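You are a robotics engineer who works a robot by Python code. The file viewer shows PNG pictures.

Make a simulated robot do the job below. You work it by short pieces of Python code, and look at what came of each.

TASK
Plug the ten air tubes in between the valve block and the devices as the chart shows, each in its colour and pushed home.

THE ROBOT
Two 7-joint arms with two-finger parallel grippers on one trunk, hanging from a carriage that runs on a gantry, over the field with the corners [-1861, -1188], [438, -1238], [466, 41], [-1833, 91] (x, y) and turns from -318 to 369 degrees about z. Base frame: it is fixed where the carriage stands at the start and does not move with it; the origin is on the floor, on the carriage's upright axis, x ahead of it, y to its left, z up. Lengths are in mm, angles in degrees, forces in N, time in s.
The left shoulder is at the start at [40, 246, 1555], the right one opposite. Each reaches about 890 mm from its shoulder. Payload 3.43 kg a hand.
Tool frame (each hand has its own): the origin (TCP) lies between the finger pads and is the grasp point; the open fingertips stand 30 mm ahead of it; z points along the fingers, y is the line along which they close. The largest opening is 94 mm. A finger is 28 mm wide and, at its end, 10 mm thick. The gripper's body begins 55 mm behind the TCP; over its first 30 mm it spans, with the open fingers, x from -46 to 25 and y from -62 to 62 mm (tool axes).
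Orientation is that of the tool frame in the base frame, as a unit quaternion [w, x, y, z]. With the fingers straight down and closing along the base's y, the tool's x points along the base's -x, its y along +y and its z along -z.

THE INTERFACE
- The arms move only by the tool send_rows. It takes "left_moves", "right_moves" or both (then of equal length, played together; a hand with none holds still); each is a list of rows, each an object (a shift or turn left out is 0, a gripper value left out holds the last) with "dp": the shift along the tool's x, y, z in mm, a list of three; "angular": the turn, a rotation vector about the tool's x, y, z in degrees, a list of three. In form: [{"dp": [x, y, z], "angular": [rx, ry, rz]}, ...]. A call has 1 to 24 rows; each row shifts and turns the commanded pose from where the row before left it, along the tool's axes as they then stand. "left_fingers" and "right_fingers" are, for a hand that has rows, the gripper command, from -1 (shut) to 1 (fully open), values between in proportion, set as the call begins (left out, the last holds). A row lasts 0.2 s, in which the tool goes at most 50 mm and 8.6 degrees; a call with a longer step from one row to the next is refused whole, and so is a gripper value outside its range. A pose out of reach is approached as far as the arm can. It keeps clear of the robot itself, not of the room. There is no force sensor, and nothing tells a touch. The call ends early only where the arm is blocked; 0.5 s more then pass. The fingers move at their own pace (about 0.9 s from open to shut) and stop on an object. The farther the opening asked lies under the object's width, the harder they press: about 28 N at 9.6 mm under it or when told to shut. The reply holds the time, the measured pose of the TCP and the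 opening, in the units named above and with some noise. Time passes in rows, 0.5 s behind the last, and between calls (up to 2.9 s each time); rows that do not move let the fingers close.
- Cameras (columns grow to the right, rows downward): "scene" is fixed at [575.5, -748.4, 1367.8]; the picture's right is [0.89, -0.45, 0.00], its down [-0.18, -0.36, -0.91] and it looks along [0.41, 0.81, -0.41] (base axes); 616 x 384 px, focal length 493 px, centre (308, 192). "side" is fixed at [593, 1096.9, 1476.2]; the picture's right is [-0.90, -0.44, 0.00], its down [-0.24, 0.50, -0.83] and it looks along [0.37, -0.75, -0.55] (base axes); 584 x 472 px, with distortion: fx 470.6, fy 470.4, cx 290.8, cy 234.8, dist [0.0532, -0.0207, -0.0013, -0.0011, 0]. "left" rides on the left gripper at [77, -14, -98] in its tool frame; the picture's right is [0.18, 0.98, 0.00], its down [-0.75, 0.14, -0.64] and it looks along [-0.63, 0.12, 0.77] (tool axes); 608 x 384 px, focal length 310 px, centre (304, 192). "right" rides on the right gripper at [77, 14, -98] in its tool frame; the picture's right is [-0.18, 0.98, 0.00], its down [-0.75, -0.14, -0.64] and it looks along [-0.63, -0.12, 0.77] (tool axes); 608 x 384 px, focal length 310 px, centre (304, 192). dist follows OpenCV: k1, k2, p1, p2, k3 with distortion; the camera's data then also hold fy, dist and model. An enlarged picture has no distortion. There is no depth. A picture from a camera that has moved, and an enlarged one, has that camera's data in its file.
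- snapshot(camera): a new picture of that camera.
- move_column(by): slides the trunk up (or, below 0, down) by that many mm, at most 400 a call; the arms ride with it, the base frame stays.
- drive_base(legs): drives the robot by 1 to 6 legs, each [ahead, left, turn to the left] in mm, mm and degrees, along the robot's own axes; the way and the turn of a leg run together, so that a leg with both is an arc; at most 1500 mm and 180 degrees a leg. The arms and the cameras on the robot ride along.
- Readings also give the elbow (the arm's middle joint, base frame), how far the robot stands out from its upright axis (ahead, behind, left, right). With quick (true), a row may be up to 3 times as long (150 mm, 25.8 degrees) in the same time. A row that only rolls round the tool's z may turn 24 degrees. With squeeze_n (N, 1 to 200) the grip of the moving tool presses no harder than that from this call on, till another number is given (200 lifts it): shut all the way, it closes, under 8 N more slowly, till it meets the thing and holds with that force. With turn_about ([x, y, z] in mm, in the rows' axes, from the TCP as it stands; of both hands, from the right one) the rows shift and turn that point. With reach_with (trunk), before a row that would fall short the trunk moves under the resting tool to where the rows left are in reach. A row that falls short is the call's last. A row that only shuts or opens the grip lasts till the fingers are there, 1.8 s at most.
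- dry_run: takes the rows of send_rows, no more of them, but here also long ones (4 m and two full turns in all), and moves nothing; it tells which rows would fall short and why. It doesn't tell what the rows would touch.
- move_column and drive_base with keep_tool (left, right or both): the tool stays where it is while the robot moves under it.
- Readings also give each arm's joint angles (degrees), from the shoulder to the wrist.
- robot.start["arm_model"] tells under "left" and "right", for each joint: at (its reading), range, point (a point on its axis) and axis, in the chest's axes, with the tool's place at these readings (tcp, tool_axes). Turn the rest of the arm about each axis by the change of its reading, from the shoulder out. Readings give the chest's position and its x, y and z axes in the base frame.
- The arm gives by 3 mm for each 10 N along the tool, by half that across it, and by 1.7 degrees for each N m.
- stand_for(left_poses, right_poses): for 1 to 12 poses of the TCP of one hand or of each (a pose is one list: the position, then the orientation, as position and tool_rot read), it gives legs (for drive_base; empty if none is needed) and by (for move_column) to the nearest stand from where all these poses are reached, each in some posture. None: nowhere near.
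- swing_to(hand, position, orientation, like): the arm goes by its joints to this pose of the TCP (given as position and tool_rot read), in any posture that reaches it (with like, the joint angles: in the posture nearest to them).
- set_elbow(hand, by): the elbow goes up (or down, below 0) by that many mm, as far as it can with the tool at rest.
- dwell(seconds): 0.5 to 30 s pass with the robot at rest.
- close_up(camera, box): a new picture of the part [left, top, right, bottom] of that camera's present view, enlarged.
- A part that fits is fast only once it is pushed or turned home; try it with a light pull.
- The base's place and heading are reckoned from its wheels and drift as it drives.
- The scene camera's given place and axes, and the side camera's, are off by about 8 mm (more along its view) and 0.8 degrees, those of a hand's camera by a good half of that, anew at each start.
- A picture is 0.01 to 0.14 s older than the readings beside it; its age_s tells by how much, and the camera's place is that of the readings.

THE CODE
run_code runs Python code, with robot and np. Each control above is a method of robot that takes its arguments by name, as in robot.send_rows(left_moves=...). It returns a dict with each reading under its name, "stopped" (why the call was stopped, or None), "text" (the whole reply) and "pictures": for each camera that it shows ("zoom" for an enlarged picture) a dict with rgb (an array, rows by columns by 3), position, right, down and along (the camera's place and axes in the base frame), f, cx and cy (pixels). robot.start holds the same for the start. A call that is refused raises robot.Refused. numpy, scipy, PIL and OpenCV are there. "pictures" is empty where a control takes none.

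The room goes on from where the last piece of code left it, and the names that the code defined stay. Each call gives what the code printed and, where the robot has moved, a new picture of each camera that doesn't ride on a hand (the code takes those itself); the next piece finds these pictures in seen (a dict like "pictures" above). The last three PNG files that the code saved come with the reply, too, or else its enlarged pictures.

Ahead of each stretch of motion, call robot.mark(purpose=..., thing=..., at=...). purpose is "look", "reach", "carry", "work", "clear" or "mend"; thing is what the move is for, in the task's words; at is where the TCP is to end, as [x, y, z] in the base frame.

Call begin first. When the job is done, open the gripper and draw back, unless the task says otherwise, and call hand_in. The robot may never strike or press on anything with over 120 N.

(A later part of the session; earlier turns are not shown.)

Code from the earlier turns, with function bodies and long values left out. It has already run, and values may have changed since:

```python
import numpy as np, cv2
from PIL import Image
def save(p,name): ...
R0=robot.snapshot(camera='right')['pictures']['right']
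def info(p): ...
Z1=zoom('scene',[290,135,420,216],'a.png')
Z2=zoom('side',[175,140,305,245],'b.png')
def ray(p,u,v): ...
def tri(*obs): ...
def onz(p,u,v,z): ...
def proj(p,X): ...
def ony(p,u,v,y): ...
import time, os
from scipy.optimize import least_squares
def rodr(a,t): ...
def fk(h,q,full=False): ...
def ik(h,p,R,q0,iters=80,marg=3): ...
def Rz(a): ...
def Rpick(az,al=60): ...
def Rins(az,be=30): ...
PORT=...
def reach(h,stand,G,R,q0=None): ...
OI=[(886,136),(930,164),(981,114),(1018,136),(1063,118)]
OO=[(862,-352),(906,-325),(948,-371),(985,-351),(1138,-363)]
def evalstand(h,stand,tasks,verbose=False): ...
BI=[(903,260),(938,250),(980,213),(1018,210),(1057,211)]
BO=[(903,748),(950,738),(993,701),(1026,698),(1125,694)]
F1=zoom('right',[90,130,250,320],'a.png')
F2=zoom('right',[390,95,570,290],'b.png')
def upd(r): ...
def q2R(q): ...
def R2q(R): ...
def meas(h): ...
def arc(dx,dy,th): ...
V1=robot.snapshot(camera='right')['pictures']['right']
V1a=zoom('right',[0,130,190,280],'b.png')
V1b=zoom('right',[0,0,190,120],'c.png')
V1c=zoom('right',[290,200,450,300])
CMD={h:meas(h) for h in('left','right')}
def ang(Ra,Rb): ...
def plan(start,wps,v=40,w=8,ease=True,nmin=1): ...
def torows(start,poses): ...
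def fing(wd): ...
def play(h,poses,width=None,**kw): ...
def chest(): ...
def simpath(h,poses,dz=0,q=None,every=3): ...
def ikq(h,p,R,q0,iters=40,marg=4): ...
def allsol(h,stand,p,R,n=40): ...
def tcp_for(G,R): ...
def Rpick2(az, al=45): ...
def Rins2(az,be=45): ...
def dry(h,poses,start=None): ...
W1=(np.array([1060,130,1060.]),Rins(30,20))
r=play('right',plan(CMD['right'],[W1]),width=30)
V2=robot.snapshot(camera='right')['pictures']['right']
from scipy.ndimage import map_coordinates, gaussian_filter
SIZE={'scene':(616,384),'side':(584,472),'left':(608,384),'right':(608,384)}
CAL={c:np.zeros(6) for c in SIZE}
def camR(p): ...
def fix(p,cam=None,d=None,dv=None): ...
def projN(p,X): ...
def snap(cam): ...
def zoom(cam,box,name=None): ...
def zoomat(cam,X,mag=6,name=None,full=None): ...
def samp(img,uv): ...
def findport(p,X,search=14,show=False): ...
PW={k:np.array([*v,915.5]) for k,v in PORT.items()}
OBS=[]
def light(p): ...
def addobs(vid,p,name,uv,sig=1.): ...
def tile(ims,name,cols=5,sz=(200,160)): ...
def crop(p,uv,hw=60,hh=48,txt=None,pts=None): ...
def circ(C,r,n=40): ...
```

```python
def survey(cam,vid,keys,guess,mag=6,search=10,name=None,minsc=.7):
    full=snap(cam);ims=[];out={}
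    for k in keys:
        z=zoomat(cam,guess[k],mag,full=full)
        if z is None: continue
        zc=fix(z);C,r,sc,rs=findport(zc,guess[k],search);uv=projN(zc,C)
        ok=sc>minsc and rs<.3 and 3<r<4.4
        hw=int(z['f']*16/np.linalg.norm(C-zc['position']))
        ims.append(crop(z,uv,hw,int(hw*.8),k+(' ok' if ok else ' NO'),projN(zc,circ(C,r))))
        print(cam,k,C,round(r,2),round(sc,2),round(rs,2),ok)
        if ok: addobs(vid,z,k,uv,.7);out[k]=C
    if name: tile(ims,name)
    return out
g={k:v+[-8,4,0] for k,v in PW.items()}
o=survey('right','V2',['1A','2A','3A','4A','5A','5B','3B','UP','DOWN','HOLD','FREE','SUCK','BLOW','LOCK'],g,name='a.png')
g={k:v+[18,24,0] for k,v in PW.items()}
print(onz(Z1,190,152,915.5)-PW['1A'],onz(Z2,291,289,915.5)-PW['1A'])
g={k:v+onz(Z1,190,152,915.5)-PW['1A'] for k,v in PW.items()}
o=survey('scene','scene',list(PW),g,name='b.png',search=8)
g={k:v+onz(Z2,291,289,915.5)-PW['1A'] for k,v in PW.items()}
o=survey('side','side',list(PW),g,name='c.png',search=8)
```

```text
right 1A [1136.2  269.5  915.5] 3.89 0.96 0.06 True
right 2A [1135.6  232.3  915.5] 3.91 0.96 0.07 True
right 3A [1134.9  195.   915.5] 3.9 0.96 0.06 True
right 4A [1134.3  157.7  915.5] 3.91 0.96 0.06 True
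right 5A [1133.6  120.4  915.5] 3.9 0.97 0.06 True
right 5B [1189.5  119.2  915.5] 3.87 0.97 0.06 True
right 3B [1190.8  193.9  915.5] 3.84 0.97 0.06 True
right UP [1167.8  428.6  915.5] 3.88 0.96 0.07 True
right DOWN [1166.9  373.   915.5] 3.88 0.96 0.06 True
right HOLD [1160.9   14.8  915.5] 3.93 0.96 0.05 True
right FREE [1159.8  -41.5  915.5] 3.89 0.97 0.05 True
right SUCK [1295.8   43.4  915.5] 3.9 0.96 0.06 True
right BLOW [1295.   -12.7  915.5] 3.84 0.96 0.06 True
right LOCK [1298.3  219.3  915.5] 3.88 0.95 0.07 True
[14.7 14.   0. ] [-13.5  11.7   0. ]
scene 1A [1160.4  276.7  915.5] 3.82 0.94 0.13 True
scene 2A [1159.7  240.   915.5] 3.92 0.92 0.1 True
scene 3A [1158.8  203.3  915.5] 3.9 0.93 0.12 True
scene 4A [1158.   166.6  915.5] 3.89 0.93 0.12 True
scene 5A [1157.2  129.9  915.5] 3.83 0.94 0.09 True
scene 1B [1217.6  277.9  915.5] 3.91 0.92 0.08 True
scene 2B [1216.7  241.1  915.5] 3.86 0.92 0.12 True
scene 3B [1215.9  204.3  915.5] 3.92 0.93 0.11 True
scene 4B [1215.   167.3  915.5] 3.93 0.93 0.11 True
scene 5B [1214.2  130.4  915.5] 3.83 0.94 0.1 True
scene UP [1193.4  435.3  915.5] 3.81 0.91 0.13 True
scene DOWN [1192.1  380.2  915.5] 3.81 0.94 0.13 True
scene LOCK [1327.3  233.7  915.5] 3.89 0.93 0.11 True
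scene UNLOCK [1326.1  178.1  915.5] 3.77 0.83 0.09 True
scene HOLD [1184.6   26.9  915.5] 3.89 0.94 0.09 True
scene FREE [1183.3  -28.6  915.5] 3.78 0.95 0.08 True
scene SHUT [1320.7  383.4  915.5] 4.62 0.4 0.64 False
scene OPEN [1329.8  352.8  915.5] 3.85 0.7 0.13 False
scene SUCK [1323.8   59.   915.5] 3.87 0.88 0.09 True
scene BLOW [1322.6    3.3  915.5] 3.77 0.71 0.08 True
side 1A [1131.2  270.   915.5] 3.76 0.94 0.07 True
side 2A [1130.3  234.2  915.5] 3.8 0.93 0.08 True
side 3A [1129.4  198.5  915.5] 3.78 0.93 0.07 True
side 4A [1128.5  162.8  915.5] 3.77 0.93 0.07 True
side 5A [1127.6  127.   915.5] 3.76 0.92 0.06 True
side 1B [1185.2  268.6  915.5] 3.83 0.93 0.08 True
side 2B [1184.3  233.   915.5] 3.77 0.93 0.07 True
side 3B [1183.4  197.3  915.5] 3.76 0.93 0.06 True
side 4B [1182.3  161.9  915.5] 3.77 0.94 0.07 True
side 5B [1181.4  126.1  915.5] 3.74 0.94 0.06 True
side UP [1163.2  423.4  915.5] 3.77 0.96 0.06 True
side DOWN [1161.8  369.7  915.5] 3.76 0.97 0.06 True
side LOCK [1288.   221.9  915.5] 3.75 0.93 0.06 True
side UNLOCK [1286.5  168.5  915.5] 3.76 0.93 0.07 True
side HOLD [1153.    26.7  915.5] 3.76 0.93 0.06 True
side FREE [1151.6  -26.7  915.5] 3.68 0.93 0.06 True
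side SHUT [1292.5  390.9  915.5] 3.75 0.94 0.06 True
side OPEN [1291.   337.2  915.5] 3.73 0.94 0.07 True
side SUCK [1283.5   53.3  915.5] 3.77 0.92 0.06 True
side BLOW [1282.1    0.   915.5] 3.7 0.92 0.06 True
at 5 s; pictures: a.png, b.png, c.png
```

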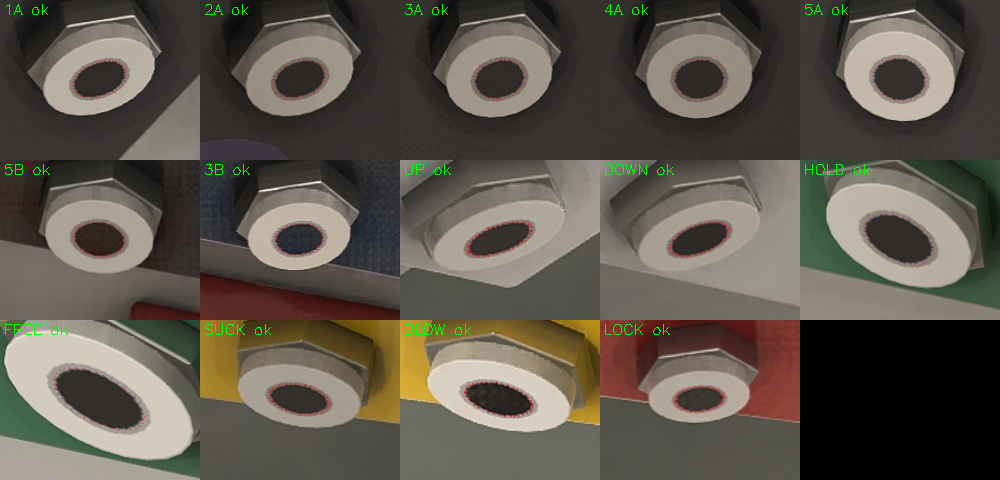

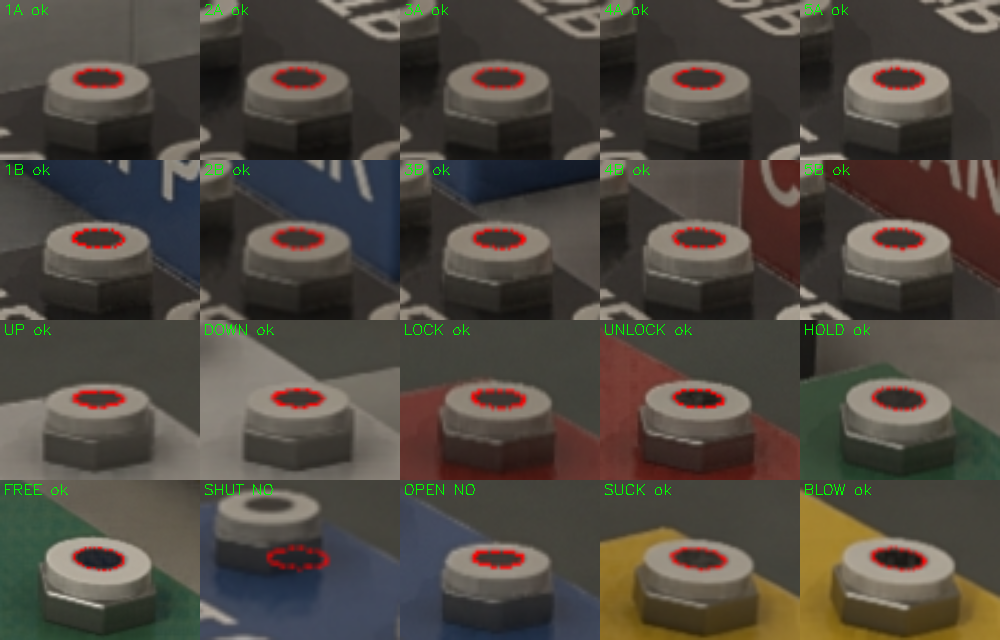

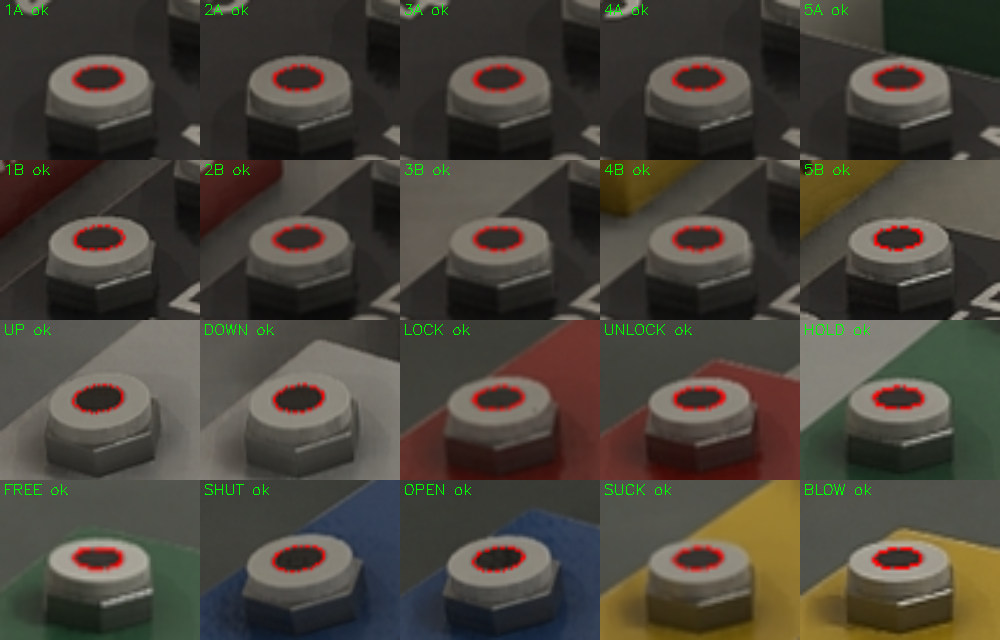

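```python
for p in (V1a,V1b,V1c,V1,V2,F1,F2,R0): p['cam']='right'
for k,uv in {'1A':(168,131),'2A':(85,91),'2B':(56,152),'1B':(133,190),'OPEN':(205,335)}.items():
    C,r,sc,rs=findport(fix(V1a),onz(V1a,*uv,921),5);print(k,C,r,sc,rs);addobs('V1',V1a,k,projN(fix(V1a),C),.5)
g={k:v+[24,25,0] for k,v in PW.items()}
survey('scene','scene',['SHUT','OPEN'],g,search=6,minsc=.6)
DV={}
def bundle(extra=None,verbose=True,zport=None):
    global ZP
    cams=sorted({o[1]['cam'] for o in OBS});vs=sorted({o[0] for o in OBS if o[0] not in('scene','side')});ks=sorted(PW)
    x0=np.r_[np.concatenate([CAL[c]*[1,1,1,500,500,500] for c in cams]),np.zeros(6*len(vs)),np.concatenate([PW[k][:2] for k in ks]),PW['1A'][2]]
    sc=np.array([1,1,1,.002,.002,.002])
    def un(x):
        n=6*len(cams);m=n+6*len(vs)
        return {c:x[6*i:6*i+6]*sc for i,c in enumerate(cams)},{v:x[n+6*i:n+6*i+6]*sc for i,v in enumerate(vs)},{k:np.r_[x[m+2*i:m+2*i+2],x[-1]] for i,k in enumerate(ks)}
    def res(x,split=False):
        C,D,P=un(x);r=[]
        for vid,p,k,uv,sig in OBS:
            r.append((projN(fix(p,d=C[p['cam']],dv=D.get(vid)),P[k])-uv)/sig)
        pr=[C[c]/(np.r_[[8]*3,[.014]*3] if c in('scene','side') else np.r_[[4]*3,[.008]*3]) for c in cams]+[D[v]/np.r_[[.5]*3,[.0022]*3] for v in vs]
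        ex=extra(C,D,P) if extra else []
        return (r,pr,ex) if split else np.concatenate(r+pr+ex)
    s=least_squares(res,x0,loss='soft_l1',f_scale=2,x_scale=1.)
    C,D,P=un(s.x);CAL.update(C);DV.update(D);PW.update(P);ZP=s.x[-1]
    r,pr,ex=res(s.x,True);sd=np.sqrt(np.diag(np.linalg.inv(s.jac.T@s.jac)))
    if verbose:
        for i,c in enumerate(cams): print(c,C[c][:3],np.degrees(C[c][3:]).round(2).tolist(),'sd',sd[6*i:6*i+3])
        for v in ['scene','side']+vs: print(v,'rms %.2f'%np.sqrt(np.mean([a**2 for a,o in zip(r,OBS) if o[0]==v])),D[v][:3] if v in D else '',np.degrees(D[v][3:]).round(2).tolist() if v in D else '')
        print('z',ZP,sd[-1],'pitch',np.linalg.norm(P['1A']-P['5A'])/4,'rows',np.linalg.norm(P['1A']-P['1B']),'dev',np.linalg.norm(P['UP']-P['DOWN']))
        if ex: print('extra',np.concatenate(ex))
bundle()
FA=zoom('right',[230,110,330,173],'a.png');FB=zoom('right',[310,105,410,168],'b.png');FC=zoom('right',[180,105,460,295],'c.png')
```

```text
1A [1132.6  263.   921. ] 3.724477618044822 0.9518279433250427 0.06177228904880659
2A [1131.9  226.6  921. ] 3.7538968064236617 0.9506261348724365 0.05530236104196501
2B [1186.2  225.5  921. ] 3.7954410085703185 0.9422846436500549 0.06084454991943295
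1B [1186.8  261.8  921. ] 3.7651680805692775 0.9476811289787292 0.05277988575436677
OPEN [1292.  331.  921.] 3.8121878447978323 0.9305280447006226 0.0582279688489245
scene SHUT [1330.8  408.   915.5] 3.85 0.92 0.15 True
scene OPEN [1329.8  352.8  915.5] 3.85 0.92 0.14 True
right [-1.2 -1.2  1. ] [-0.23, 0.02, 0.08] sd [2.9 2.8 2.9]
scene [-2.7 -4.6  3.2] [-0.32, -0.74, 0.93] sd [4.4 3.3 4.6]
side [ 1.  -3.6 -1.7] [0.25, 0.09, -0.09] sd [5.2 3.4 5.8]
scene rms 0.11  
side rms 0.13  
V1 rms 0.10 [ 0.  0. -0.] [-0.02, 0.02, -0.02]
V2 rms 0.05 [-0.1 -0.   0. ] [-0.0, -0.02, 0.03]
z 921.5682945932541 3.268758537877919 pitch 36.13112527656063 rows 54.23304894152203 dev 54.20410325869344
at 5 s; pictures: a.png, b.png, c.png
```

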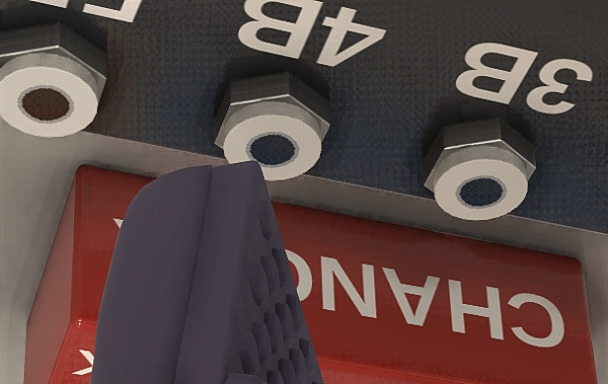

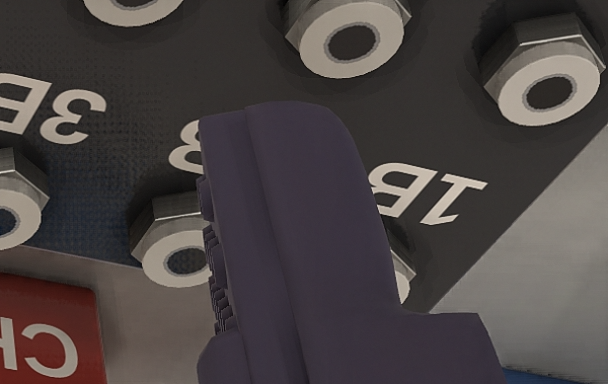

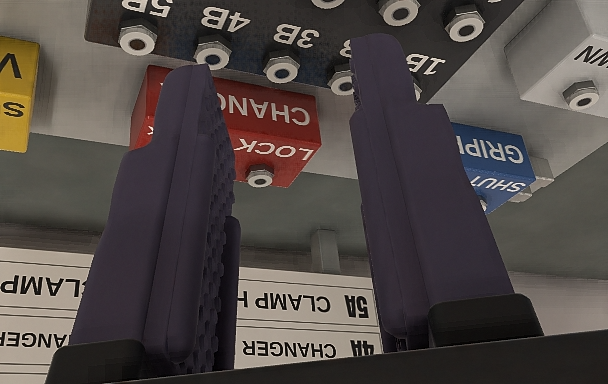

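```python
np.set_printoptions(precision=2,suppress=True,linewidth=150)
MOUNT={}
p_,R_=meas('right');MOUNT['right']=(R_.T@(V2['position']-p_),R_.T@camR(V2));print(MOUNT['right'])
p_,R_=np.array(robot.start['right_position']),q2R(robot.start['right_tool_rot']);print(R_.T@(R0['position']-p_),R_.T@camR(R0))
def lookat(pos,tgt):
    a=np.array(tgt,float)-pos;a/=np.linalg.norm(a);r=np.cross(a,[0,0,-1.]);r/=np.linalg.norm(r);r*=np.sign(r[1]);return np.c_[r,np.cross(a,r),a]
print(lookat(np.array([77,14,-98.]),[0,0,-4.5]))
def intool(p,h=None,d=None):
    h=h or p['cam'];q=dict(p);t,R=MOUNT[h];q.update(position=t.copy(),right=R[:,0],down=R[:,1],along=R[:,2]);return fix(q,h,d)
for d in (np.zeros(6),None):
    def sh(p,dy):
        q=intool(p,d=d);q['position']=q['position']+[0,dy,0];return q
    print('-y finger',*tri((sh(FA,15.1),259,162),(sh(F1,47.05),373,37)))
    print('+y finger',*tri((sh(FB,-15.1),201,119),(sh(F2,-47.05),233,33)))
    print('-y far corner',ony(sh(F1,47.05),416,124,0), ony(sh(F2,-47.05),229,140,0))
```

```text
(array([ 76.35,  14.85, -97.74]), array([[-0.18, -0.75, -0.63],
       [ 0.98, -0.14, -0.12],
       [-0.  , -0.64,  0.77]]))
[ 77.7   14.9  -98.43] [[-0.19 -0.75 -0.63]
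 [ 0.98 -0.14 -0.12]
 [-0.   -0.64  0.77]]
[[-0.18 -0.75 -0.63]
 [ 0.98 -0.14 -0.11]
 [-0.   -0.64  0.77]]
-y finger [10.97  3.83 22.69] [0.07449097163621145, 0.07449097163623711]
+y finger [ 9.56  4.91 25.9 ] [0.06788089507060656, 0.06788089507059833]
-y far corner [-22.41  -0.    32.33] [-5.75  0.    8.44]
-y finger [10.98  2.7  23.94] [0.05886881569861758, 0.05886881569860796]
+y finger [ 9.5   3.77 27.12] [0.05225870815776906, 0.05225870815777077]
-y far corner [-20.56   0.    31.01] [-8.72  0.   13.4 ]
at 5 s; pictures: none, as the robot has not moved
```

```python
DIM=dict(af=14.,L=28.,sr=3.,sl=16.,bl=10.)
# plug frame: origin at the centre of the hexagon's front face, z along the stem, x toward a flat
def hexpts(D=None):
    D=D or DIM;t=np.radians(np.arange(6)*60+30);r=D['af']/np.sqrt(3);c=np.c_[r*np.cos(t),r*np.sin(t)]
    return np.vstack([np.c_[c,np.zeros(6)],np.c_[c,np.full(6,-D['L'])]])
TH=np.linspace(0,2*np.pi,32,endpoint=False);CC=np.c_[np.cos(TH),np.sin(TH)]
def ring(r,z): return np.c_[CC*r,np.full(32,z)]
def stempts(D=None):
    D=D or DIM;return np.vstack([ring(D['sr'],0),ring(D['sr'],D['sl']-1.2),ring(D['sr']-.9,D['sl'])])
def bootpts(D=None):
    D=D or DIM;return np.vstack([ring(4.4,-D['L']),ring(2.9,-D['L']-D['bl'])])
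def hull(p,pose,pts):
    uv=projN(p,pose[0]+pts@pose[1].T);i=cv2.convexHull(uv.astype(np.float32),returnPoints=False).ravel();return uv[i]
def hnorm(H):
    E=np.roll(H,-1,0)-H;l=np.linalg.norm(E,axis=1)+1e-9;N=np.c_[E[:,1],-E[:,0]]/l[:,None]
    if ((H-H.mean(0))*N).sum()<0: N=-N
    return E,l,N
def sdist(H,pts):
    E,l,N=hnorm(H);ok=l>1e-3;return ((pts[:,None]-H[None,ok])*N[None,ok]).sum(2).max(1)
def colness(rgb,col):
    a=rgb.astype(np.float32);s=a.sum(2)+30
    return (a[...,0]-a[...,2])/s if col=='o' else (a[...,2]-(a[...,0]*1.0+a[...,1]*0.0))/s
def colmask(rgb,col):
    h=cv2.cvtColor(rgb,cv2.COLOR_RGB2HSV).astype(int)
    if col=='o': return (h[...,0]>3)&(h[...,0]<18)&(h[...,1]>140)&(h[...,2]>45)
    return (h[...,0]>100)&(h[...,0]<118)&(h[...,1]>125)&(h[...,2]>35)
def purple(rgb):
    h=cv2.cvtColor(cv2.GaussianBlur(rgb,(0,0),1.5),cv2.COLOR_RGB2HSV).astype(int)
    return (h[...,0]>119)&(h[...,0]<160)&(h[...,1]>35)
def outline(H,step):
    E,l,N=hnorm(H);S=np.r_[0,np.cumsum(l)];s=np.arange(step/2,S[-1],step);i=np.clip(np.searchsorted(S,s)-1,0,len(l)-1)
    return H[i]+E[i]*((s-S[i])/l[i])[:,None],N[i]
def hexedges(p,pose,col,rad=1.2,step=.8):
    k=p['f']/((pose[0]-p['position'])@p['along']);H=hull(p,pose,hexpts());q,n=outline(H,max(2,step*k))
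    ok=(sdist(hull(p,pose,stempts()),q)>.7*k)&(sdist(hull(p,pose,bootpts()),q)>.7*k)&(np.linalg.norm(q[:,None]-H[None],axis=2).min(1)>1.0*k)
    hh,ww=p['rgb'].shape[:2];ok&=(q[:,0]>4)&(q[:,0]<ww-4)&(q[:,1]>4)&(q[:,1]<hh-4);q,n=q[ok],n[ok]
    R=max(4,rad*k);t=np.arange(-R,R+.01,.25);uv=q[:,None]+n[:,None]*t[None,:,None]
    a=p['rgb'].astype(np.float32);c=a[...,0]-a[...,2] if col=='o' else a[...,2]-a[...,0]
    pr=samp(gaussian_filter(c,.7),uv);cm=samp(colmask(p['rgb'],col).astype(np.float32),uv);pm=samp(purple(p['rgb']).astype(np.float32),uv)
    out=[]
    for i in range(len(q)):
        if cm[i,:4].mean()<.5 or cm[i,-4:].mean()>.5 or pm[i,-8:].mean()>.5: continue
        j=np.where(cm[i]>.5)[0].max();a0,a1=max(0,j-14),min(len(t)-1,j+14)
        hi,lo=pr[i,a0],pr[i,a1]
        if hi-lo<15: continue
        e=t[a0]+.25*(np.clip((pr[i,a0:a1+1]-lo)/(hi-lo),0,1).sum()-.5);out.append(q[i]+n[i]*e)
    return np.array(out).reshape(-1,2)
def lying(x,y,az,zt):
    s=np.array([np.cos(np.radians(az)),np.sin(np.radians(az)),0]);u=np.array([0,0,1.])
    return np.array([x,y,zt+DIM['af']/2]),np.c_[u,np.cross(s,u),s]
def draw(p,pose,pts=None):
    im=p['rgb'].copy()
    for P in (hexpts(),stempts(),bootpts()):
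        cv2.polylines(im,[((hull(p,pose,P)-.5)*16).astype(np.int32)],True,(0,255,0),1,cv2.LINE_AA,4)
    if pts is not None:
        for a in pts: cv2.circle(im,(int(a[0]),int(a[1])),1,(255,255,255),-1)
    return im
def coarse(p,x,y,az,zt,col,sr=12,ar=20):
    m=colmask(p['rgb'],col).astype(np.float32);best=None
    g=np.array([[a,b,c] for a in(-5,0,5) for b in(-5,0,5) for c in np.linspace(-26,-2,7)]);g=g[np.hypot(g[:,0],g[:,1])<6]
    o=np.vstack([ring(1,c)[::8] for c in(-36,-33,5,9,13)]);
    dx,dy=np.meshgrid(np.arange(-sr,sr+.1,1.),np.arange(-sr,sr+.1,1.));off=np.c_[dx.ravel(),dy.ravel(),0*dx.ravel()]
    for a in np.arange(az-ar,az+ar+.1,4):
        t,R=lying(x,y,a,zt);H=hull(p,(t,R),hexpts());q,n=outline(H,max(2,hnorm(H)[1].sum()/50));k=p['f']/((t-p['position'])@p['along'])
        sh=projN(p,t+off)-projN(p,t);s=0
        for w in(.7,2): s=s+samp(m,sh[:,None]+(q-n*w*k)[None]).mean(1)-samp(m,sh[:,None]+(q+n*w*k)[None]).mean(1)
        i=s.argmax()
        if best is None or s[i]>best[0]: best=(s[i],x+off[i,0],y+off[i,1],a)
    return np.array(best[1:]),best[0]/2
def fitlying(ps,x0,zt,col,freez=False):
    x=np.r_[x0,zt]
    for rad in(2.5,1.2,.8):
        E=[hexedges(p,lying(*x),col,rad) for p in ps]
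        f=lambda v:np.concatenate([sdist(hull(p,lying(*v),hexpts()),e) for p,e in zip(ps,E) if len(e)]+[[(v[3]-zt)*(.01 if freez else 1e3)]])
        s=least_squares(f,x,loss='soft_l1',f_scale=.5);x=s.x
    return x,E,np.sqrt(np.mean(s.fun**2))
print({k:v.round(1).tolist() for k,v in PW.items()})
sh=PW['3A']-np.array([1142.1,187.9,915.4]);print(sh)
ZT=864+sh[2]-7
PL={}
for i,v in enumerate(BI): PL['bi%d'%(i+1)]=np.array([v[0]+sh[0],v[1]+sh[1]-14,-90])
for i,v in enumerate(BO): PL['bo%d'%(i+1)]=np.array([v[0]+sh[0],v[1]+sh[1]+14,90])
for i,v in enumerate(OI): PL['oi%d'%(i+1)]=np.array([v[0]+sh[0],v[1]+sh[1]+14,90])
for i,v in enumerate(OO): PL['oo%d'%(i+1)]=np.array([v[0]+sh[0],v[1]+sh[1]-14,-90])
POBS=[];ims=[]
FS={c:snap(c) for c in('scene','side')}
def pcrop(z,pose,E,txt):
    c=pose[0]-pose[1][:,2]*11;hw=int(z['f']*34/np.linalg.norm(c-z['position']))
    return crop({'rgb':draw(z,pose,E)},projN(z,c),hw,int(hw*.8),txt)
for k in PL:
    zs=[];xs=[]
    for c in('scene','side'):
        z=zoomat(c,lying(*PL[k],ZT)[0],6,full=FS[c])
        if z is None or (k=='oo1' and c=='scene'): continue
        x,s=coarse(fix(z),*PL[k],ZT,k[0],sr=12 if k!='oo1' else 25,ar=16);zs.append(z);xs.append(x)
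    x,E,rs=fitlying([fix(z) for z in zs],np.mean(xs,0),ZT,k[0],len(zs)>1);print(k,xs,x,[len(e) for e in E],round(rs,2))
    PL[k]=x[:3]
    for z,e in zip(zs,E): POBS.append((z['cam'],light(z),k,e));ims.append(pcrop(fix(z),lying(*x),e,k))
tile(ims,'a.png',cols=8)
```

```text
{'1A': [1132.1, 263.2, 921.6], '2A': [1131.4, 227.1, 921.6], '3A': [1130.6, 191.0, 921.6], '4A': [1129.9, 154.9, 921.6], '5A': [1129.1, 118.7, 921.6], '1B': [1186.3, 262.0, 921.6], '2B': [1185.6, 225.9, 921.6], '3B': [1184.8, 189.8, 921.6], '4B': [1184.0, 153.7, 921.6], '5B': [1183.2, 117.5, 921.6], 'UP': [1163.5, 418.1, 921.6], 'DOWN': [1162.3, 363.9, 921.6], 'LOCK': [1289.7, 214.6, 921.6], 'UNLOCK': [1288.6, 160.4, 921.6], 'HOLD': [1155.1, 16.8, 921.6], 'FREE': [1153.9, -37.5, 921.6], 'SHUT': [1293.3, 385.2, 921.6], 'OPEN': [1292.1, 331.0, 921.6], 'SUCK': [1286.2, 44.1, 921.6], 'BLOW': [1285.0, -10.1, 921.6]}
[-11.48   3.08   6.17]
bi1 [array([891.52, 247.08, -90.  ]), array([892.52, 251.08, -90.  ])] [892.59 249.72 -90.22 862.19] [51, 57] 0.5
bi2 [array([926.52, 238.08, -90.  ]), array([927.52, 241.08, -90.  ])] [927.15 239.92 -91.61 862.24] [52, 59] 0.46
bi3 [array([969.52, 201.08, -90.  ]), array([969.52, 204.08, -90.  ])] [970.03 203.07 -91.51 862.22] [50, 55] 0.49
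bi4 [array([1006.52,  198.08,  -90.  ]), array([1006.52,  201.08,  -90.  ])] [1006.88  199.42  -90.91  862.22] [51, 57] 0.7
bi5 [array([1043.52,  198.08,  -98.  ]), array([1044.52,  201.08,  -98.  ])] [1044.51  200.83  -97.92  862.69] [56, 59] 0.8
bo1 [array([889.52, 760.08,  90.  ]), array([890.52, 764.08,  90.  ])] [890.38 762.04  89.43 863.26] [38, 73] 0.71
bo2 [array([937.52, 750.08,  86.  ]), array([937.52, 754.08,  90.  ])] [937.64 751.98  88.58 863.2 ] [40, 71] 0.48
bo3 [array([980.52, 714.08,  86.  ]), array([980.52, 717.08,  90.  ])] [980.36 715.31  88.65 863.3 ] [38, 68] 0.72
bo4 [array([1013.52,  713.08,   86.  ]), array([1012.52,  714.08,   90.  ])] [1012.99  713.64   89.12  862.55] [39, 66] 0.85
bo5 [array([1112.52,  708.08,   82.  ]), array([1112.52,  710.08,   82.  ])] [1112.47  708.05   81.89  863.25] [40, 72] 0.64
oi1 [array([877.52, 152.08,  86.  ]), array([876.52, 153.08,  90.  ])] [877.22 151.66  88.11 862.44] [57, 56] 0.68
oi2 [array([920.52, 177.08,  86.  ]), array([920.52, 180.08,  86.  ])] [920.79 178.41  87.47 862.37] [55, 56] 0.53
oi3 [array([971.52, 129.08,  86.  ]), array([971.52, 132.08,  86.  ])] [971.88 130.74  86.02 862.72] [59, 52] 0.68
oi4 [array([1007.52,  151.08,   86.  ]), array([1007.52,  153.08,   86.  ])] [1008.38  152.23   86.05  862.41] [57, 55] 0.72
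oi5 [array([1049.52,  134.08,   98.  ]), array([1049.52,  137.08,   98.  ])] [1050.19  135.47   98.23  862.65] [61, 50] 0.54
oo1 [array([ 861.52, -360.92,  -90.  ])] [ 860.76 -360.88  -92.01  863.17] [38] 0.44
oo2 [array([ 895.52, -335.92,  -94.  ]), array([ 896.52, -333.92,  -90.  ])] [ 896.21 -333.8   -92.7   862.94] [67, 34] 0.32
oo3 [array([ 936.52, -380.92,  -94.  ])] [ 937.09 -381.28  -92.99  863.17] [32] 0.42
oo4 [array([ 973.52, -361.92,  -94.  ]), array([ 973.52, -358.92,  -94.  ])] [ 974.19 -359.48  -94.33  862.97] [68, 34] 0.87
oo5 [array([1128.52, -372.92,  -82.  ]), array([1128.52, -369.92,  -78.  ])] [1128.63 -370.66  -81.13  862.97] [77, 30] 0.53
at 5 s; pictures: a.png
```

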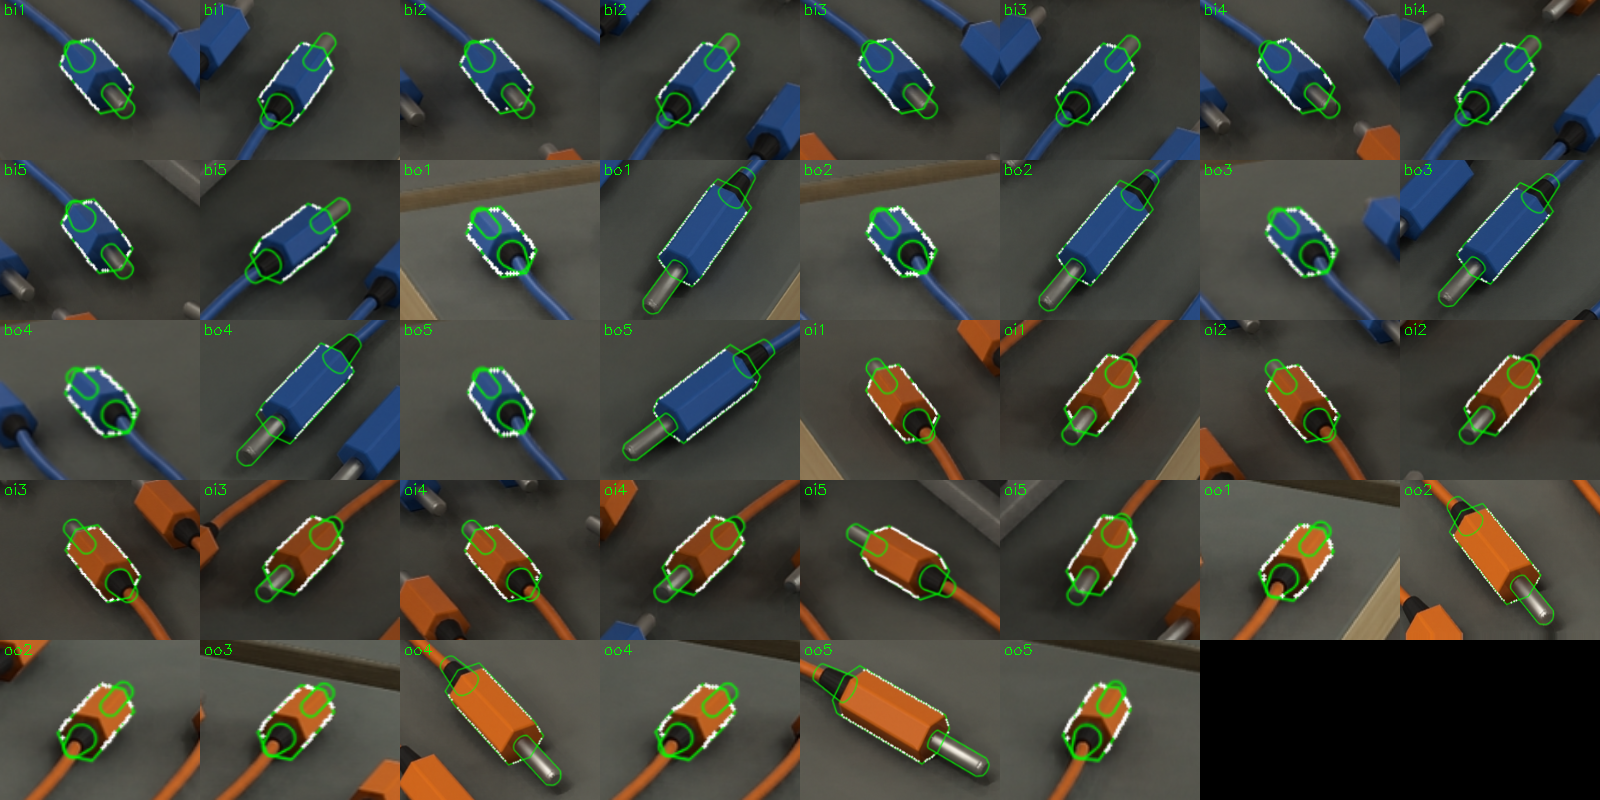

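```python
ZT=862.7
def grasp(pl,opt,al=None,back=16,clr=.8):
    x,y,az=pl;F,Rp=lying(x,y,az,ZT);a=Rp[:,2]
    if opt==1: R=Rpick(az,al or 60);c=np.array([-14,0,30.])
    else: R=Rpick2(az,al or 47);c=np.array([14,0,30.])
    C=F-back*a;C[2]=ZT+clr
    return C-R@c,R
G=grasp(PL['oo5'],1);print(G[0])
W2=(G[0]+[0,0,205],G[1])
ps=plan(CMD['right'],[W2]);t=dry('right',ps);print(t)
if 'every row' in t:
    r=play('right',ps)
    V3=snap('right');save(V3,'a.png')
```

```text
[1123.24 -336.09  890.62]
every row is in reach
right t 8.7 at [1122.4 -333.7 1092. ] err [-0.84  2.39 -3.62] rot [0.1, 0.03, -0.08] w 30.2 q [-31.4, 44.6, 25.0, 79.9, -23.9, -95.4, -40.9]
at 9 s; pictures: scene, side, a.png
```

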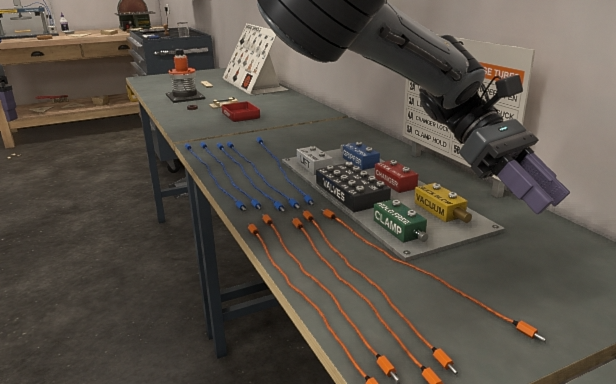

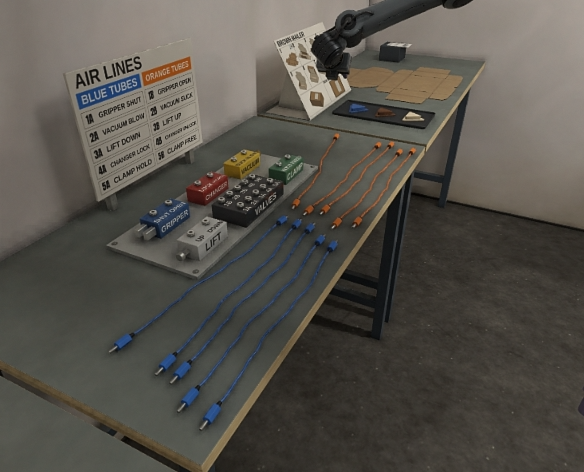

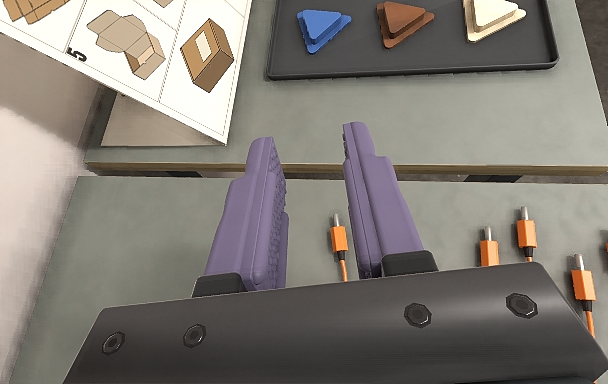

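```python
print(r['text'])
MT=np.array([77,14,-98.])
def mount(h):
    s=1 if h=='right' else -1;t=np.array([77,14*s,-98.])
    return t,MOUNTR[h]
p_,R_=meas('right');print(R_.T@(V3['position']-p_))
V3b=snap('right');print(V3b['position'],V3['position'],V3b['age_s'])
ims=[]
def seeplugs(cam,vid,keys,sr=10,mag=4,add=True,ims=None):
    full=snap(cam);out={}
    for k in keys:
        c=lying(*PL[k],ZT);z=zoomat(cam,c[0]-c[1][:,2]*11,mag,full=full)
        if z is None: continue
        x,s=coarse(fix(z),*PL[k],ZT,k[0],sr=sr,ar=8)
        x,E,rs=fitlying([fix(z)],x,ZT,k[0]);print(k,x[:3],x[:3]-PL[k],len(E[0]),round(rs,2),round(s,2))
        if ims is not None: ims.append(pcrop(fix(z),lying(*x),E[0],k))
        if add and s>.6: POBS.append((vid,light(z),k,E[0]))
        out[k]=x[:3]
    return out
seeplugs('right','V3',['oo5','oo4','oo3','oo2'],ims=ims)
for k in ['bi2','bi3','bi4','bi5']:
    x,s=coarse(fix(V1b),*PL[k],ZT,'b',sr=8,ar=8);x,E,rs=fitlying([fix(V1b)],x,ZT,'b');print(k,x[:3]-PL[k],rs);POBS.append(('V1',light(V1b),k,E[0]));ims.append(pcrop(fix(V1b),lying(*x),E[0],k))
tile(ims,'a.png',cols=4)
```

```text
t: 8.7
left_position: [405.5, 688.9, 1068.7]
left_tool_rot: [0.0, -0.444, 0.896, 0.0]
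left_width: 93.9
left_joint angles: [16.1, 6.0, 22.4, 80.6, -5.4, -97.8, -17.9]
left_elbow: [311.1, 338.0, 1242.6]
right_position: [1122.4, -333.7, 1092.0]
right_tool_rot: [0.325, 0.658, -0.564, 0.379]
right_width: 30.2
right_joint angles: [-31.4, 44.6, 25.0, 79.9, -23.9, -95.4, -40.9]
right_elbow: [807.2, -308.4, 1343.3]
right joints allow a turn about the tool's z of: [300.0, -180.0]
trunk travel left (down, up): [-708.0, 73.0]
robot x, y, heading: [445.2, 34.2, 52.8]
stands out: [545.0, 127.0, 491.0, 801.0]
chest position: [447.7, 34.0, 1556.2]
chest axes: [[0.6046, 0.7965, 0.0], [-0.7965, 0.6046, 0.0], [0.0, 0.0, 1.0]]
[ 76.64  15.64 -97.88]
[1099.9 -290.4 1207.4] [1099.9 -290.4 1207.4] 0.03
oo5 [1123.51 -368.79  -80.75] [-5.12  1.87  0.38] 69 0.85 0.77
oo4 [ 970.96 -355.5   -93.22] [-3.23  3.97  1.11] 67 0.82 0.69
oo3 [ 934.27 -376.99  -93.43] [-2.82  4.29 -0.43] 73 0.95 0.78
oo2 [ 894.21 -330.23  -92.64] [-2.    3.57  0.05] 75 0.75 0.79
bi2 [-0.25  0.38  0.25] 0.31689536262567386
bi3 [-0.29  0.53  0.26] 0.2047878802010886
bi4 [-0.19  0.57  0.49] 0.6231300057097306
bi5 [ 0.24 -0.22  0.61] 0.798143682842416
at 9 s; pictures: a.png
```

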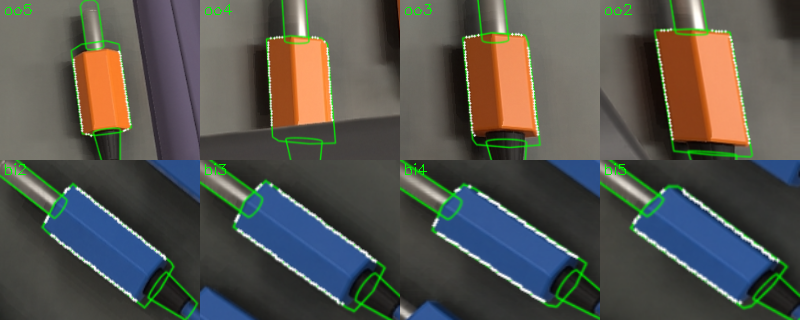

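```python
def hexedges(p,pose,col,rad=1.2,step=.6):
    k=p['f']/((pose[0]-p['position'])@p['along']);H=hull(p,pose,hexpts());q,n=outline(H,max(2,step*k))
    s=(p['position']-pose[0])@pose[1][:,2]
    ok=np.linalg.norm(q[:,None]-H[None],axis=2).min(1)>.7*k
    if s>0: ok&=sdist(hull(p,pose,stempts()),q)>.5*k
    if s<-DIM['L']: ok&=sdist(hull(p,pose,bootpts()),q)>.5*k
    hh,ww=p['rgb'].shape[:2];ok&=(q[:,0]>4)&(q[:,0]<ww-4)&(q[:,1]>4)&(q[:,1]<hh-4);q,n=q[ok],n[ok]
    R=max(4,rad*k);t=np.arange(-R,R+.01,.25);uv=q[:,None]+n[:,None]*t[None,:,None]
    a=p['rgb'].astype(np.float32);c=a[...,0]-a[...,2] if col=='o' else a[...,2]-a[...,0]
    pr=samp(gaussian_filter(c,.7),uv);cm=samp(colmask(p['rgb'],col).astype(np.float32),uv);pm=samp(purple(p['rgb']).astype(np.float32),uv)
    out=[]
    for i in range(len(q)):
        if cm[i,:4].mean()<.5 or cm[i,-4:].mean()>.5 or pm[i,-8:].mean()>.5: continue
        j=np.where(cm[i]>.5)[0].max();a0,a1=max(0,j-14),min(len(t)-1,j+14)
        hi,lo=pr[i,a0],pr[i,a1]
        if hi-lo<15: continue
        e=t[a0]+.25*(np.clip((pr[i,a0:a1+1]-lo)/(hi-lo),0,1).sum()-.5);out.append(q[i]+n[i]*e)
    return np.array(out).reshape(-1,2)
def fitlying(ps,x0,zt,col,freez=False):
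    x=np.r_[x0,zt]
    for rad in(3.5,2.5,1.2,.8):
        E=[hexedges(p,lying(*x),col,rad) for p in ps]
        f=lambda v:np.concatenate([sdist(hull(p,lying(*v),hexpts()),e) for p,e in zip(ps,E) if len(e)]+[[(v[3]-zt)*(.01 if freez else 1e3)]])
        s=least_squares(f,x,loss='soft_l1',f_scale=1.5 if rad>2 else .5);x=s.x
    return x,E,np.sqrt(np.mean(s.fun**2))
POBS[:]=[o for o in POBS if o[0]!='V3']
ims=[];seeplugs('right','V3',['oo5','oo3','oo2'],ims=ims);tile(ims,'a.png',cols=3,sz=(400,320))
def bundle(verbose=True,pitch=None):
    global ZP,ZT
    cams=sorted({o[1]['cam'] for o in OBS}|{o[1]['cam'] for o in POBS});vs=sorted(({o[0] for o in OBS}|{o[0] for o in POBS})-{'scene','side'});ks=sorted(PW)
    pk=sorted({o[2] for o in POBS});sc=np.array([1,1,1,.002,.002,.002])
    x0=np.r_[np.concatenate([CAL[c]/sc for c in cams]),np.concatenate([DV.get(v,np.zeros(6))/sc for v in vs]),np.concatenate([PW[k][:2] for k in ks]),np.concatenate([PLB.get(k,PL.get(k)) for k in pk]),PW['1A'][2],ZT]
    n=6*len(cams);m=n+6*len(vs);l=m+2*len(ks)
    def un(x): return {c:x[6*i:6*i+6]*sc for i,c in enumerate(cams)},{v:x[n+6*i:n+6*i+6]*sc for i,v in enumerate(vs)},{k:np.r_[x[m+2*i:m+2*i+2],x[-2]] for i,k in enumerate(ks)},{k:x[l+3*i:l+3*i+3] for i,k in enumerate(pk)}
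    def res(x,split=False):
        C,D,P,Q=un(x)
        r=[(projN(fix(p,d=C[p['cam']],dv=D.get(vid)),P[k])-uv)/(sig*.5) for vid,p,k,uv,sig in OBS]
        r2=[sdist(hull(fix(p,d=C[p['cam']],dv=D.get(vid)),lying(*Q[k],x[-1]),hexpts()),e)/3 for vid,p,k,e in POBS]
        pr=[C[c]/(np.r_[[8]*3,[.014]*3] if c in('scene','side') else np.r_[[4]*3,[.008]*3]) for c in cams]+[D[v]/np.r_[[.7]*3,[.002]*3] for v in vs]
        if pitch: pr.append([(np.linalg.norm(P['1A']-P['5A'])/4-pitch)/.01])
        return (r,r2,pr) if split else np.concatenate(r+r2+pr)
    from scipy.sparse import lil_matrix
    r,r2,pr=res(x0,True);S=np.zeros((sum(len(a) for a in r+r2+pr),len(x0)),bool);i=0
    for a,o in zip(r+r2,OBS+POBS):
        j=6*cams.index(o[1]['cam']);S[i:i+len(a),j:j+6]=1;S[i:i+len(a),-2:]=1
        if o[0] in vs: j=n+6*vs.index(o[0]);S[i:i+len(a),j:j+6]=1
        if o[2] in ks: j=m+2*ks.index(o[2]);S[i:i+len(a),j:j+2]=1
        else: j=l+3*pk.index(o[2]);S[i:i+len(a),j:j+3]=1
        i+=len(a)
    S[i:i+m,:m]=np.eye(m,dtype=bool)
    if pitch:
        for k in('1A','5A'): j=m+2*ks.index(k);S[-1,j:j+2]=1
    from scipy.optimize._numdiff import approx_derivative,group_columns
    from scipy.sparse import csr_matrix
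    Sp=csr_matrix(S);gr=group_columns(Sp);x=x0.copy()
    for it in range(6):
        f=res(x);J=approx_derivative(res,x,method='2-point',abs_step=1e-3,f0=f,sparsity=(Sp,gr)).toarray();w=(1+(f/1.)**2)**-.25;w[i:]=1
        A=J*w[:,None];H=A.T@A+1e-6*np.eye(len(x));x=x-np.linalg.solve(H,A.T@(f*w))
    C,D,P,Q=un(x);CAL.update(C);DV.update(D);PW.update(P);PLB.update(Q);ZP,ZT=x[-2:]
    r,r2,pr=res(x,True);sd=np.sqrt(np.diag(np.linalg.inv(H)))
    if verbose:
        for i,c in enumerate(cams): print(c,C[c][:3],np.degrees(C[c][3:]).round(2).tolist(),'sd',sd[6*i:6*i+3])
        for v in ['scene','side']+vs:
            a=[a for a,o in zip(r,OBS) if o[0]==v];b=[a*3 for a,o in zip(r2,POBS) if o[0]==v]
            print(v,'rms %.2f %.2f'%(np.sqrt(np.mean(np.square(a))) if a else 0,np.sqrt(np.mean(np.concatenate(b)**2)) if b else 0),D[v][:3] if v in D else '',np.degrees(D[v][3:]).round(2).tolist() if v in D else '')
        print('z',ZP,ZT,sd[-2:],'pitch',np.linalg.norm(P['1A']-P['5A'])/4,'rows',np.linalg.norm(P['1A']-P['1B']),'dev',np.linalg.norm(P['UP']-P['DOWN']))
PLB={}
t0=time.time();bundle();print(time.time()-t0,PLB['oo5'])
```

```text
oo5 [1122.98 -366.15  -81.1 ] [-5.66  4.51  0.03] 106 0.77 0.77
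oo3 [ 934.26 -376.98  -93.5 ] [-2.83  4.31 -0.51] 111 0.88 0.78
oo2 [ 894.2  -330.21  -92.65] [-2.    3.59  0.05] 113 0.71 0.78
right [-3.25 -8.41  5.06] [-0.3, -0.09, 0.23] sd [2.   0.95 2.43]
scene [-5.66  4.91 -2.98] [-0.33, -0.5, 1.0] sd [2.9  1.94 1.65]
side [-2.49  3.04 -4.99] [0.19, 0.24, 0.02] sd [2.7  1.57 2.92]
scene rms 0.26 0.56  
side rms 0.26 0.46  
V1 rms 0.45 0.44 [1.41 0.78 0.08] [-0.11, 0.2, -0.04]
V2 rms 0.12 0.00 [-0.85 -0.52 -0.28] [-0.01, -0.1, -0.01]
V3 rms 0.00 0.24 [-0.66 -0.52  0.35] [0.1, -0.11, 0.07]
z 911.5723422144728 852.3454537081172 [2.18 2.23] pitch 36.39355113685444 rows 54.71086759132644 dev 54.65891673067068
3.661062240600586 [1128.54 -376.98  -81.18]
at 9 s; pictures: a.png
```

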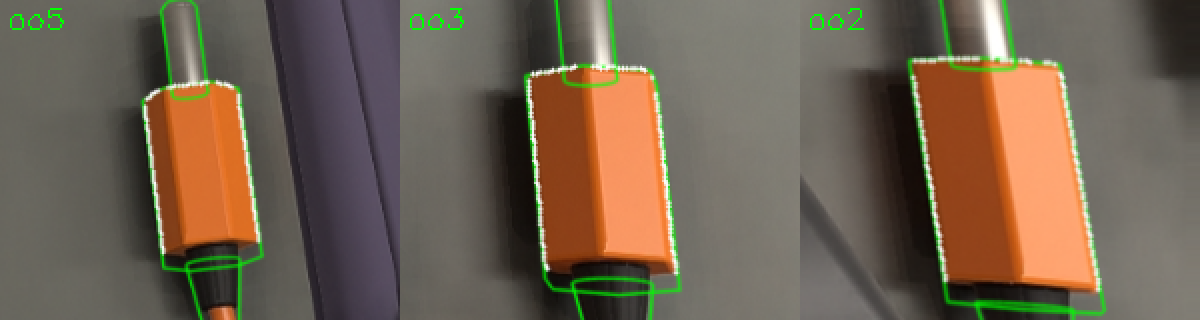

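```python
DIM['L']=26.
PL.update({k:v.copy() for k,v in PLB.items()})
POBS.clear();ims=[]
FS={c:snap(c) for c in('scene','side')}
for k in PL:
    zs=[]
    for c in('scene','side'):
        z=zoomat(c,lying(*PL[k],ZT)[0],6,full=FS[c])
        if z is None or (k in('oo1','oo3') and c=='scene'): continue
        x,s=coarse(fix(z),*PL[k],ZT,k[0],sr=4,ar=4)
        if s<.55: print('skip',k,c,s);continue
        x,E,rs=fitlying([fix(z)],x,ZT,k[0]);POBS.append((c,light(z),k,E[0]))
for k in ['bi2','bi3','bi4','bi5']:
    x,E,rs=fitlying([fix(V1b)],PL[k],ZT,'b');print(k,x[:3]-PL[k],rs);POBS.append(('V1',light(V1b),k,E[0]));ims.append(pcrop(fix(V1b),lying(*x),E[0],k))
seeplugs('right','V3',['oo5','oo3','oo2'],ims=ims);tile(ims,'a.png',cols=4,sz=(400,320))
bundle();print(PLB['oo5'],MOUNT['right'][1]@CAL['right'][:3])
bundle(pitch=36);print(PLB['oo5'],MOUNT['right'][1]@CAL['right'][:3])
```

```text
bi2 [ 0.17 -2.95  0.13] 0.16754845317076042
bi3 [ 0.12 -3.01  0.14] 0.17289986638601515
bi4 [ 0.13 -3.03  0.13] 0.4699209900943572
bi5 [ 0.13 -3.33 -0.14] 0.5779063552728205
oo5 [1127.09 -375.72  -81.1 ] [-1.45  1.26  0.08] 115 0.18 0.88
oo3 [ 933.33 -386.39  -93.93] [-1.62  0.95 -0.12] 116 0.33 0.9
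oo2 [ 892.36 -338.35  -92.74] [-1.74  0.89  0.14] 123 0.3 1.0
right [-3.07 -7.58  4.22] [-0.26, -0.06, 0.22] sd [2.   0.9  2.38]
scene [-4.49  4.09 -0.91] [-0.3, -0.59, 0.99] sd [2.87 1.83 1.49]
side [-1.29  2.03 -3.09] [0.2, 0.22, -0.03] sd [2.55 1.4  2.8 ]
scene rms 0.23 0.40  
side rms 0.25 0.38  
V1 rms 0.35 0.42 [1.18 0.74 0.21] [-0.11, 0.17, -0.01]
V2 rms 0.11 0.00 [-0.68 -0.47 -0.41] [-0.0, -0.07, -0.02]
V3 rms 0.00 0.23 [-0.59 -0.5   0.33] [0.1, -0.1, 0.04]
z 913.0710600113612 854.232285400603 [2.05 2.09] pitch 36.33208610441958 rows 54.556635800589646 dev 54.54233355210062
[1127.81 -375.77  -81.17] [ 3.61 -2.44  8.1 ]
right [-2.58 -6.26  0.87] [-0.27, -0.0, 0.16] sd [2.   0.87 2.3 ]
scene [-5.68 -0.04  3.27] [-0.33, -0.65, 0.94] sd [2.86 1.67 1.27]
side [ 3.77 -2.56  1.81] [0.19, 0.11, -0.06] sd [2.38 1.11 2.64]
scene rms 0.29 0.51  
side rms 0.30 0.49  
V1 rms 0.44 0.51 [0.34 0.24 0.19] [-0.03, 0.12, 0.02]
V2 rms 0.33 0.00 [-0.14 -0.2  -0.25] [-0.02, -0.07, -0.03]
V3 rms 0.00 0.35 [-0.28 -0.24  0.08] [0.04, -0.05, 0.02]
z 917.8564876497535 859.2513474735499 [1.86 1.87] pitch 36.008829560879626 rows 54.203280653088655 dev 54.11768675519054
[1125.53 -372.29  -81.14] [ 4.64 -1.76  4.69]
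at 9 s; pictures: a.png
```

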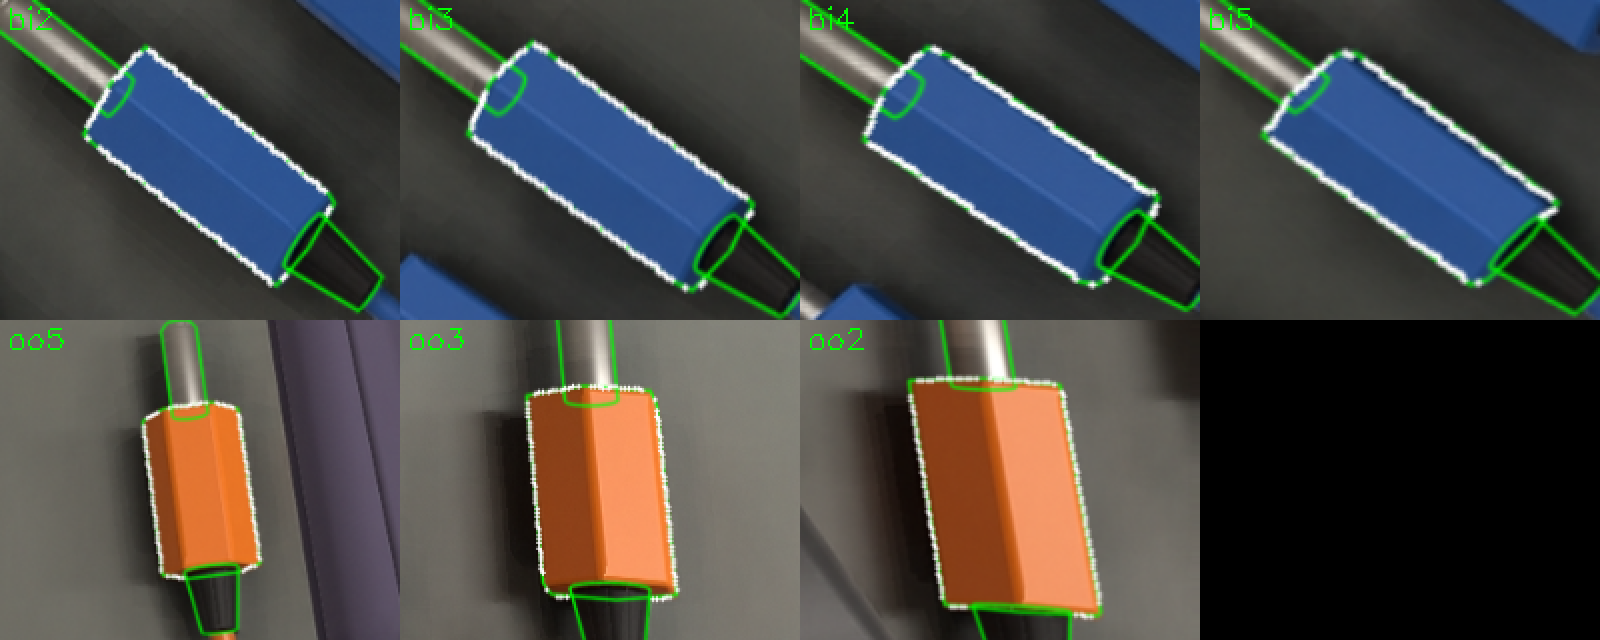

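```python
PL.update({k:v.copy() for k,v in PLB.items()})
def column(by,keep=None):
    before={h:meas(h)[0] for h in CMD}
    r=upd(robot.move_column(by=by,**({'keep_tool':keep} if keep else {})))
    for h in CMD:
        if keep not in(h,'both'): CMD[h]=(CMD[h][0]+[0,0,by],CMD[h][1])
    print('column',r['t'],r['chest position'],{h:meas(h)[0]-CMD[h][0] for h in CMD},r['right_joint angles'],r['left_joint angles'])
    return r
G=grasp(PL['oo5'],1,back=15);print(G[0])
robot.mark(purpose='reach',thing='orange air tube, outer plug',at=G[0].round(1).tolist())
column(-120)
ps=plan(CMD['right'],[(G[0]+[0,0,30],G[1])],v=30);t=dry('right',ps);print(t)
if 'every row' in t:
    r=play('right',ps)
    V4=snap('right');save(V4,'a.png')
    z=zoomat('scene',G[0]+[0,-20,0],5,'b.png')
```

```text
[1120.29 -338.71  887.18]
column 10.7 [447.1, 33.8, 1437.7] {'left': array([ 1. , -0.1,  1.2]), 'right': array([-0.04,  1.79, -3.62])} [-31.2, 44.6, 24.8, 79.5, -24.1, -95.2, -40.5] [16.0, 6.0, 22.4, 80.3, -5.2, -97.4, -18.0]
every row is in reach
right t 11.8 at [1120.7 -337.9  913.7] err [ 0.41  0.81 -3.48] rot [-0.01, 0.05, -0.18] w 30.2 q [-24.6, 46.5, 11.7, 67.8, -20.2, -88.0, -36.4]
at 12 s; pictures: scene, side, a.png, b.png
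```

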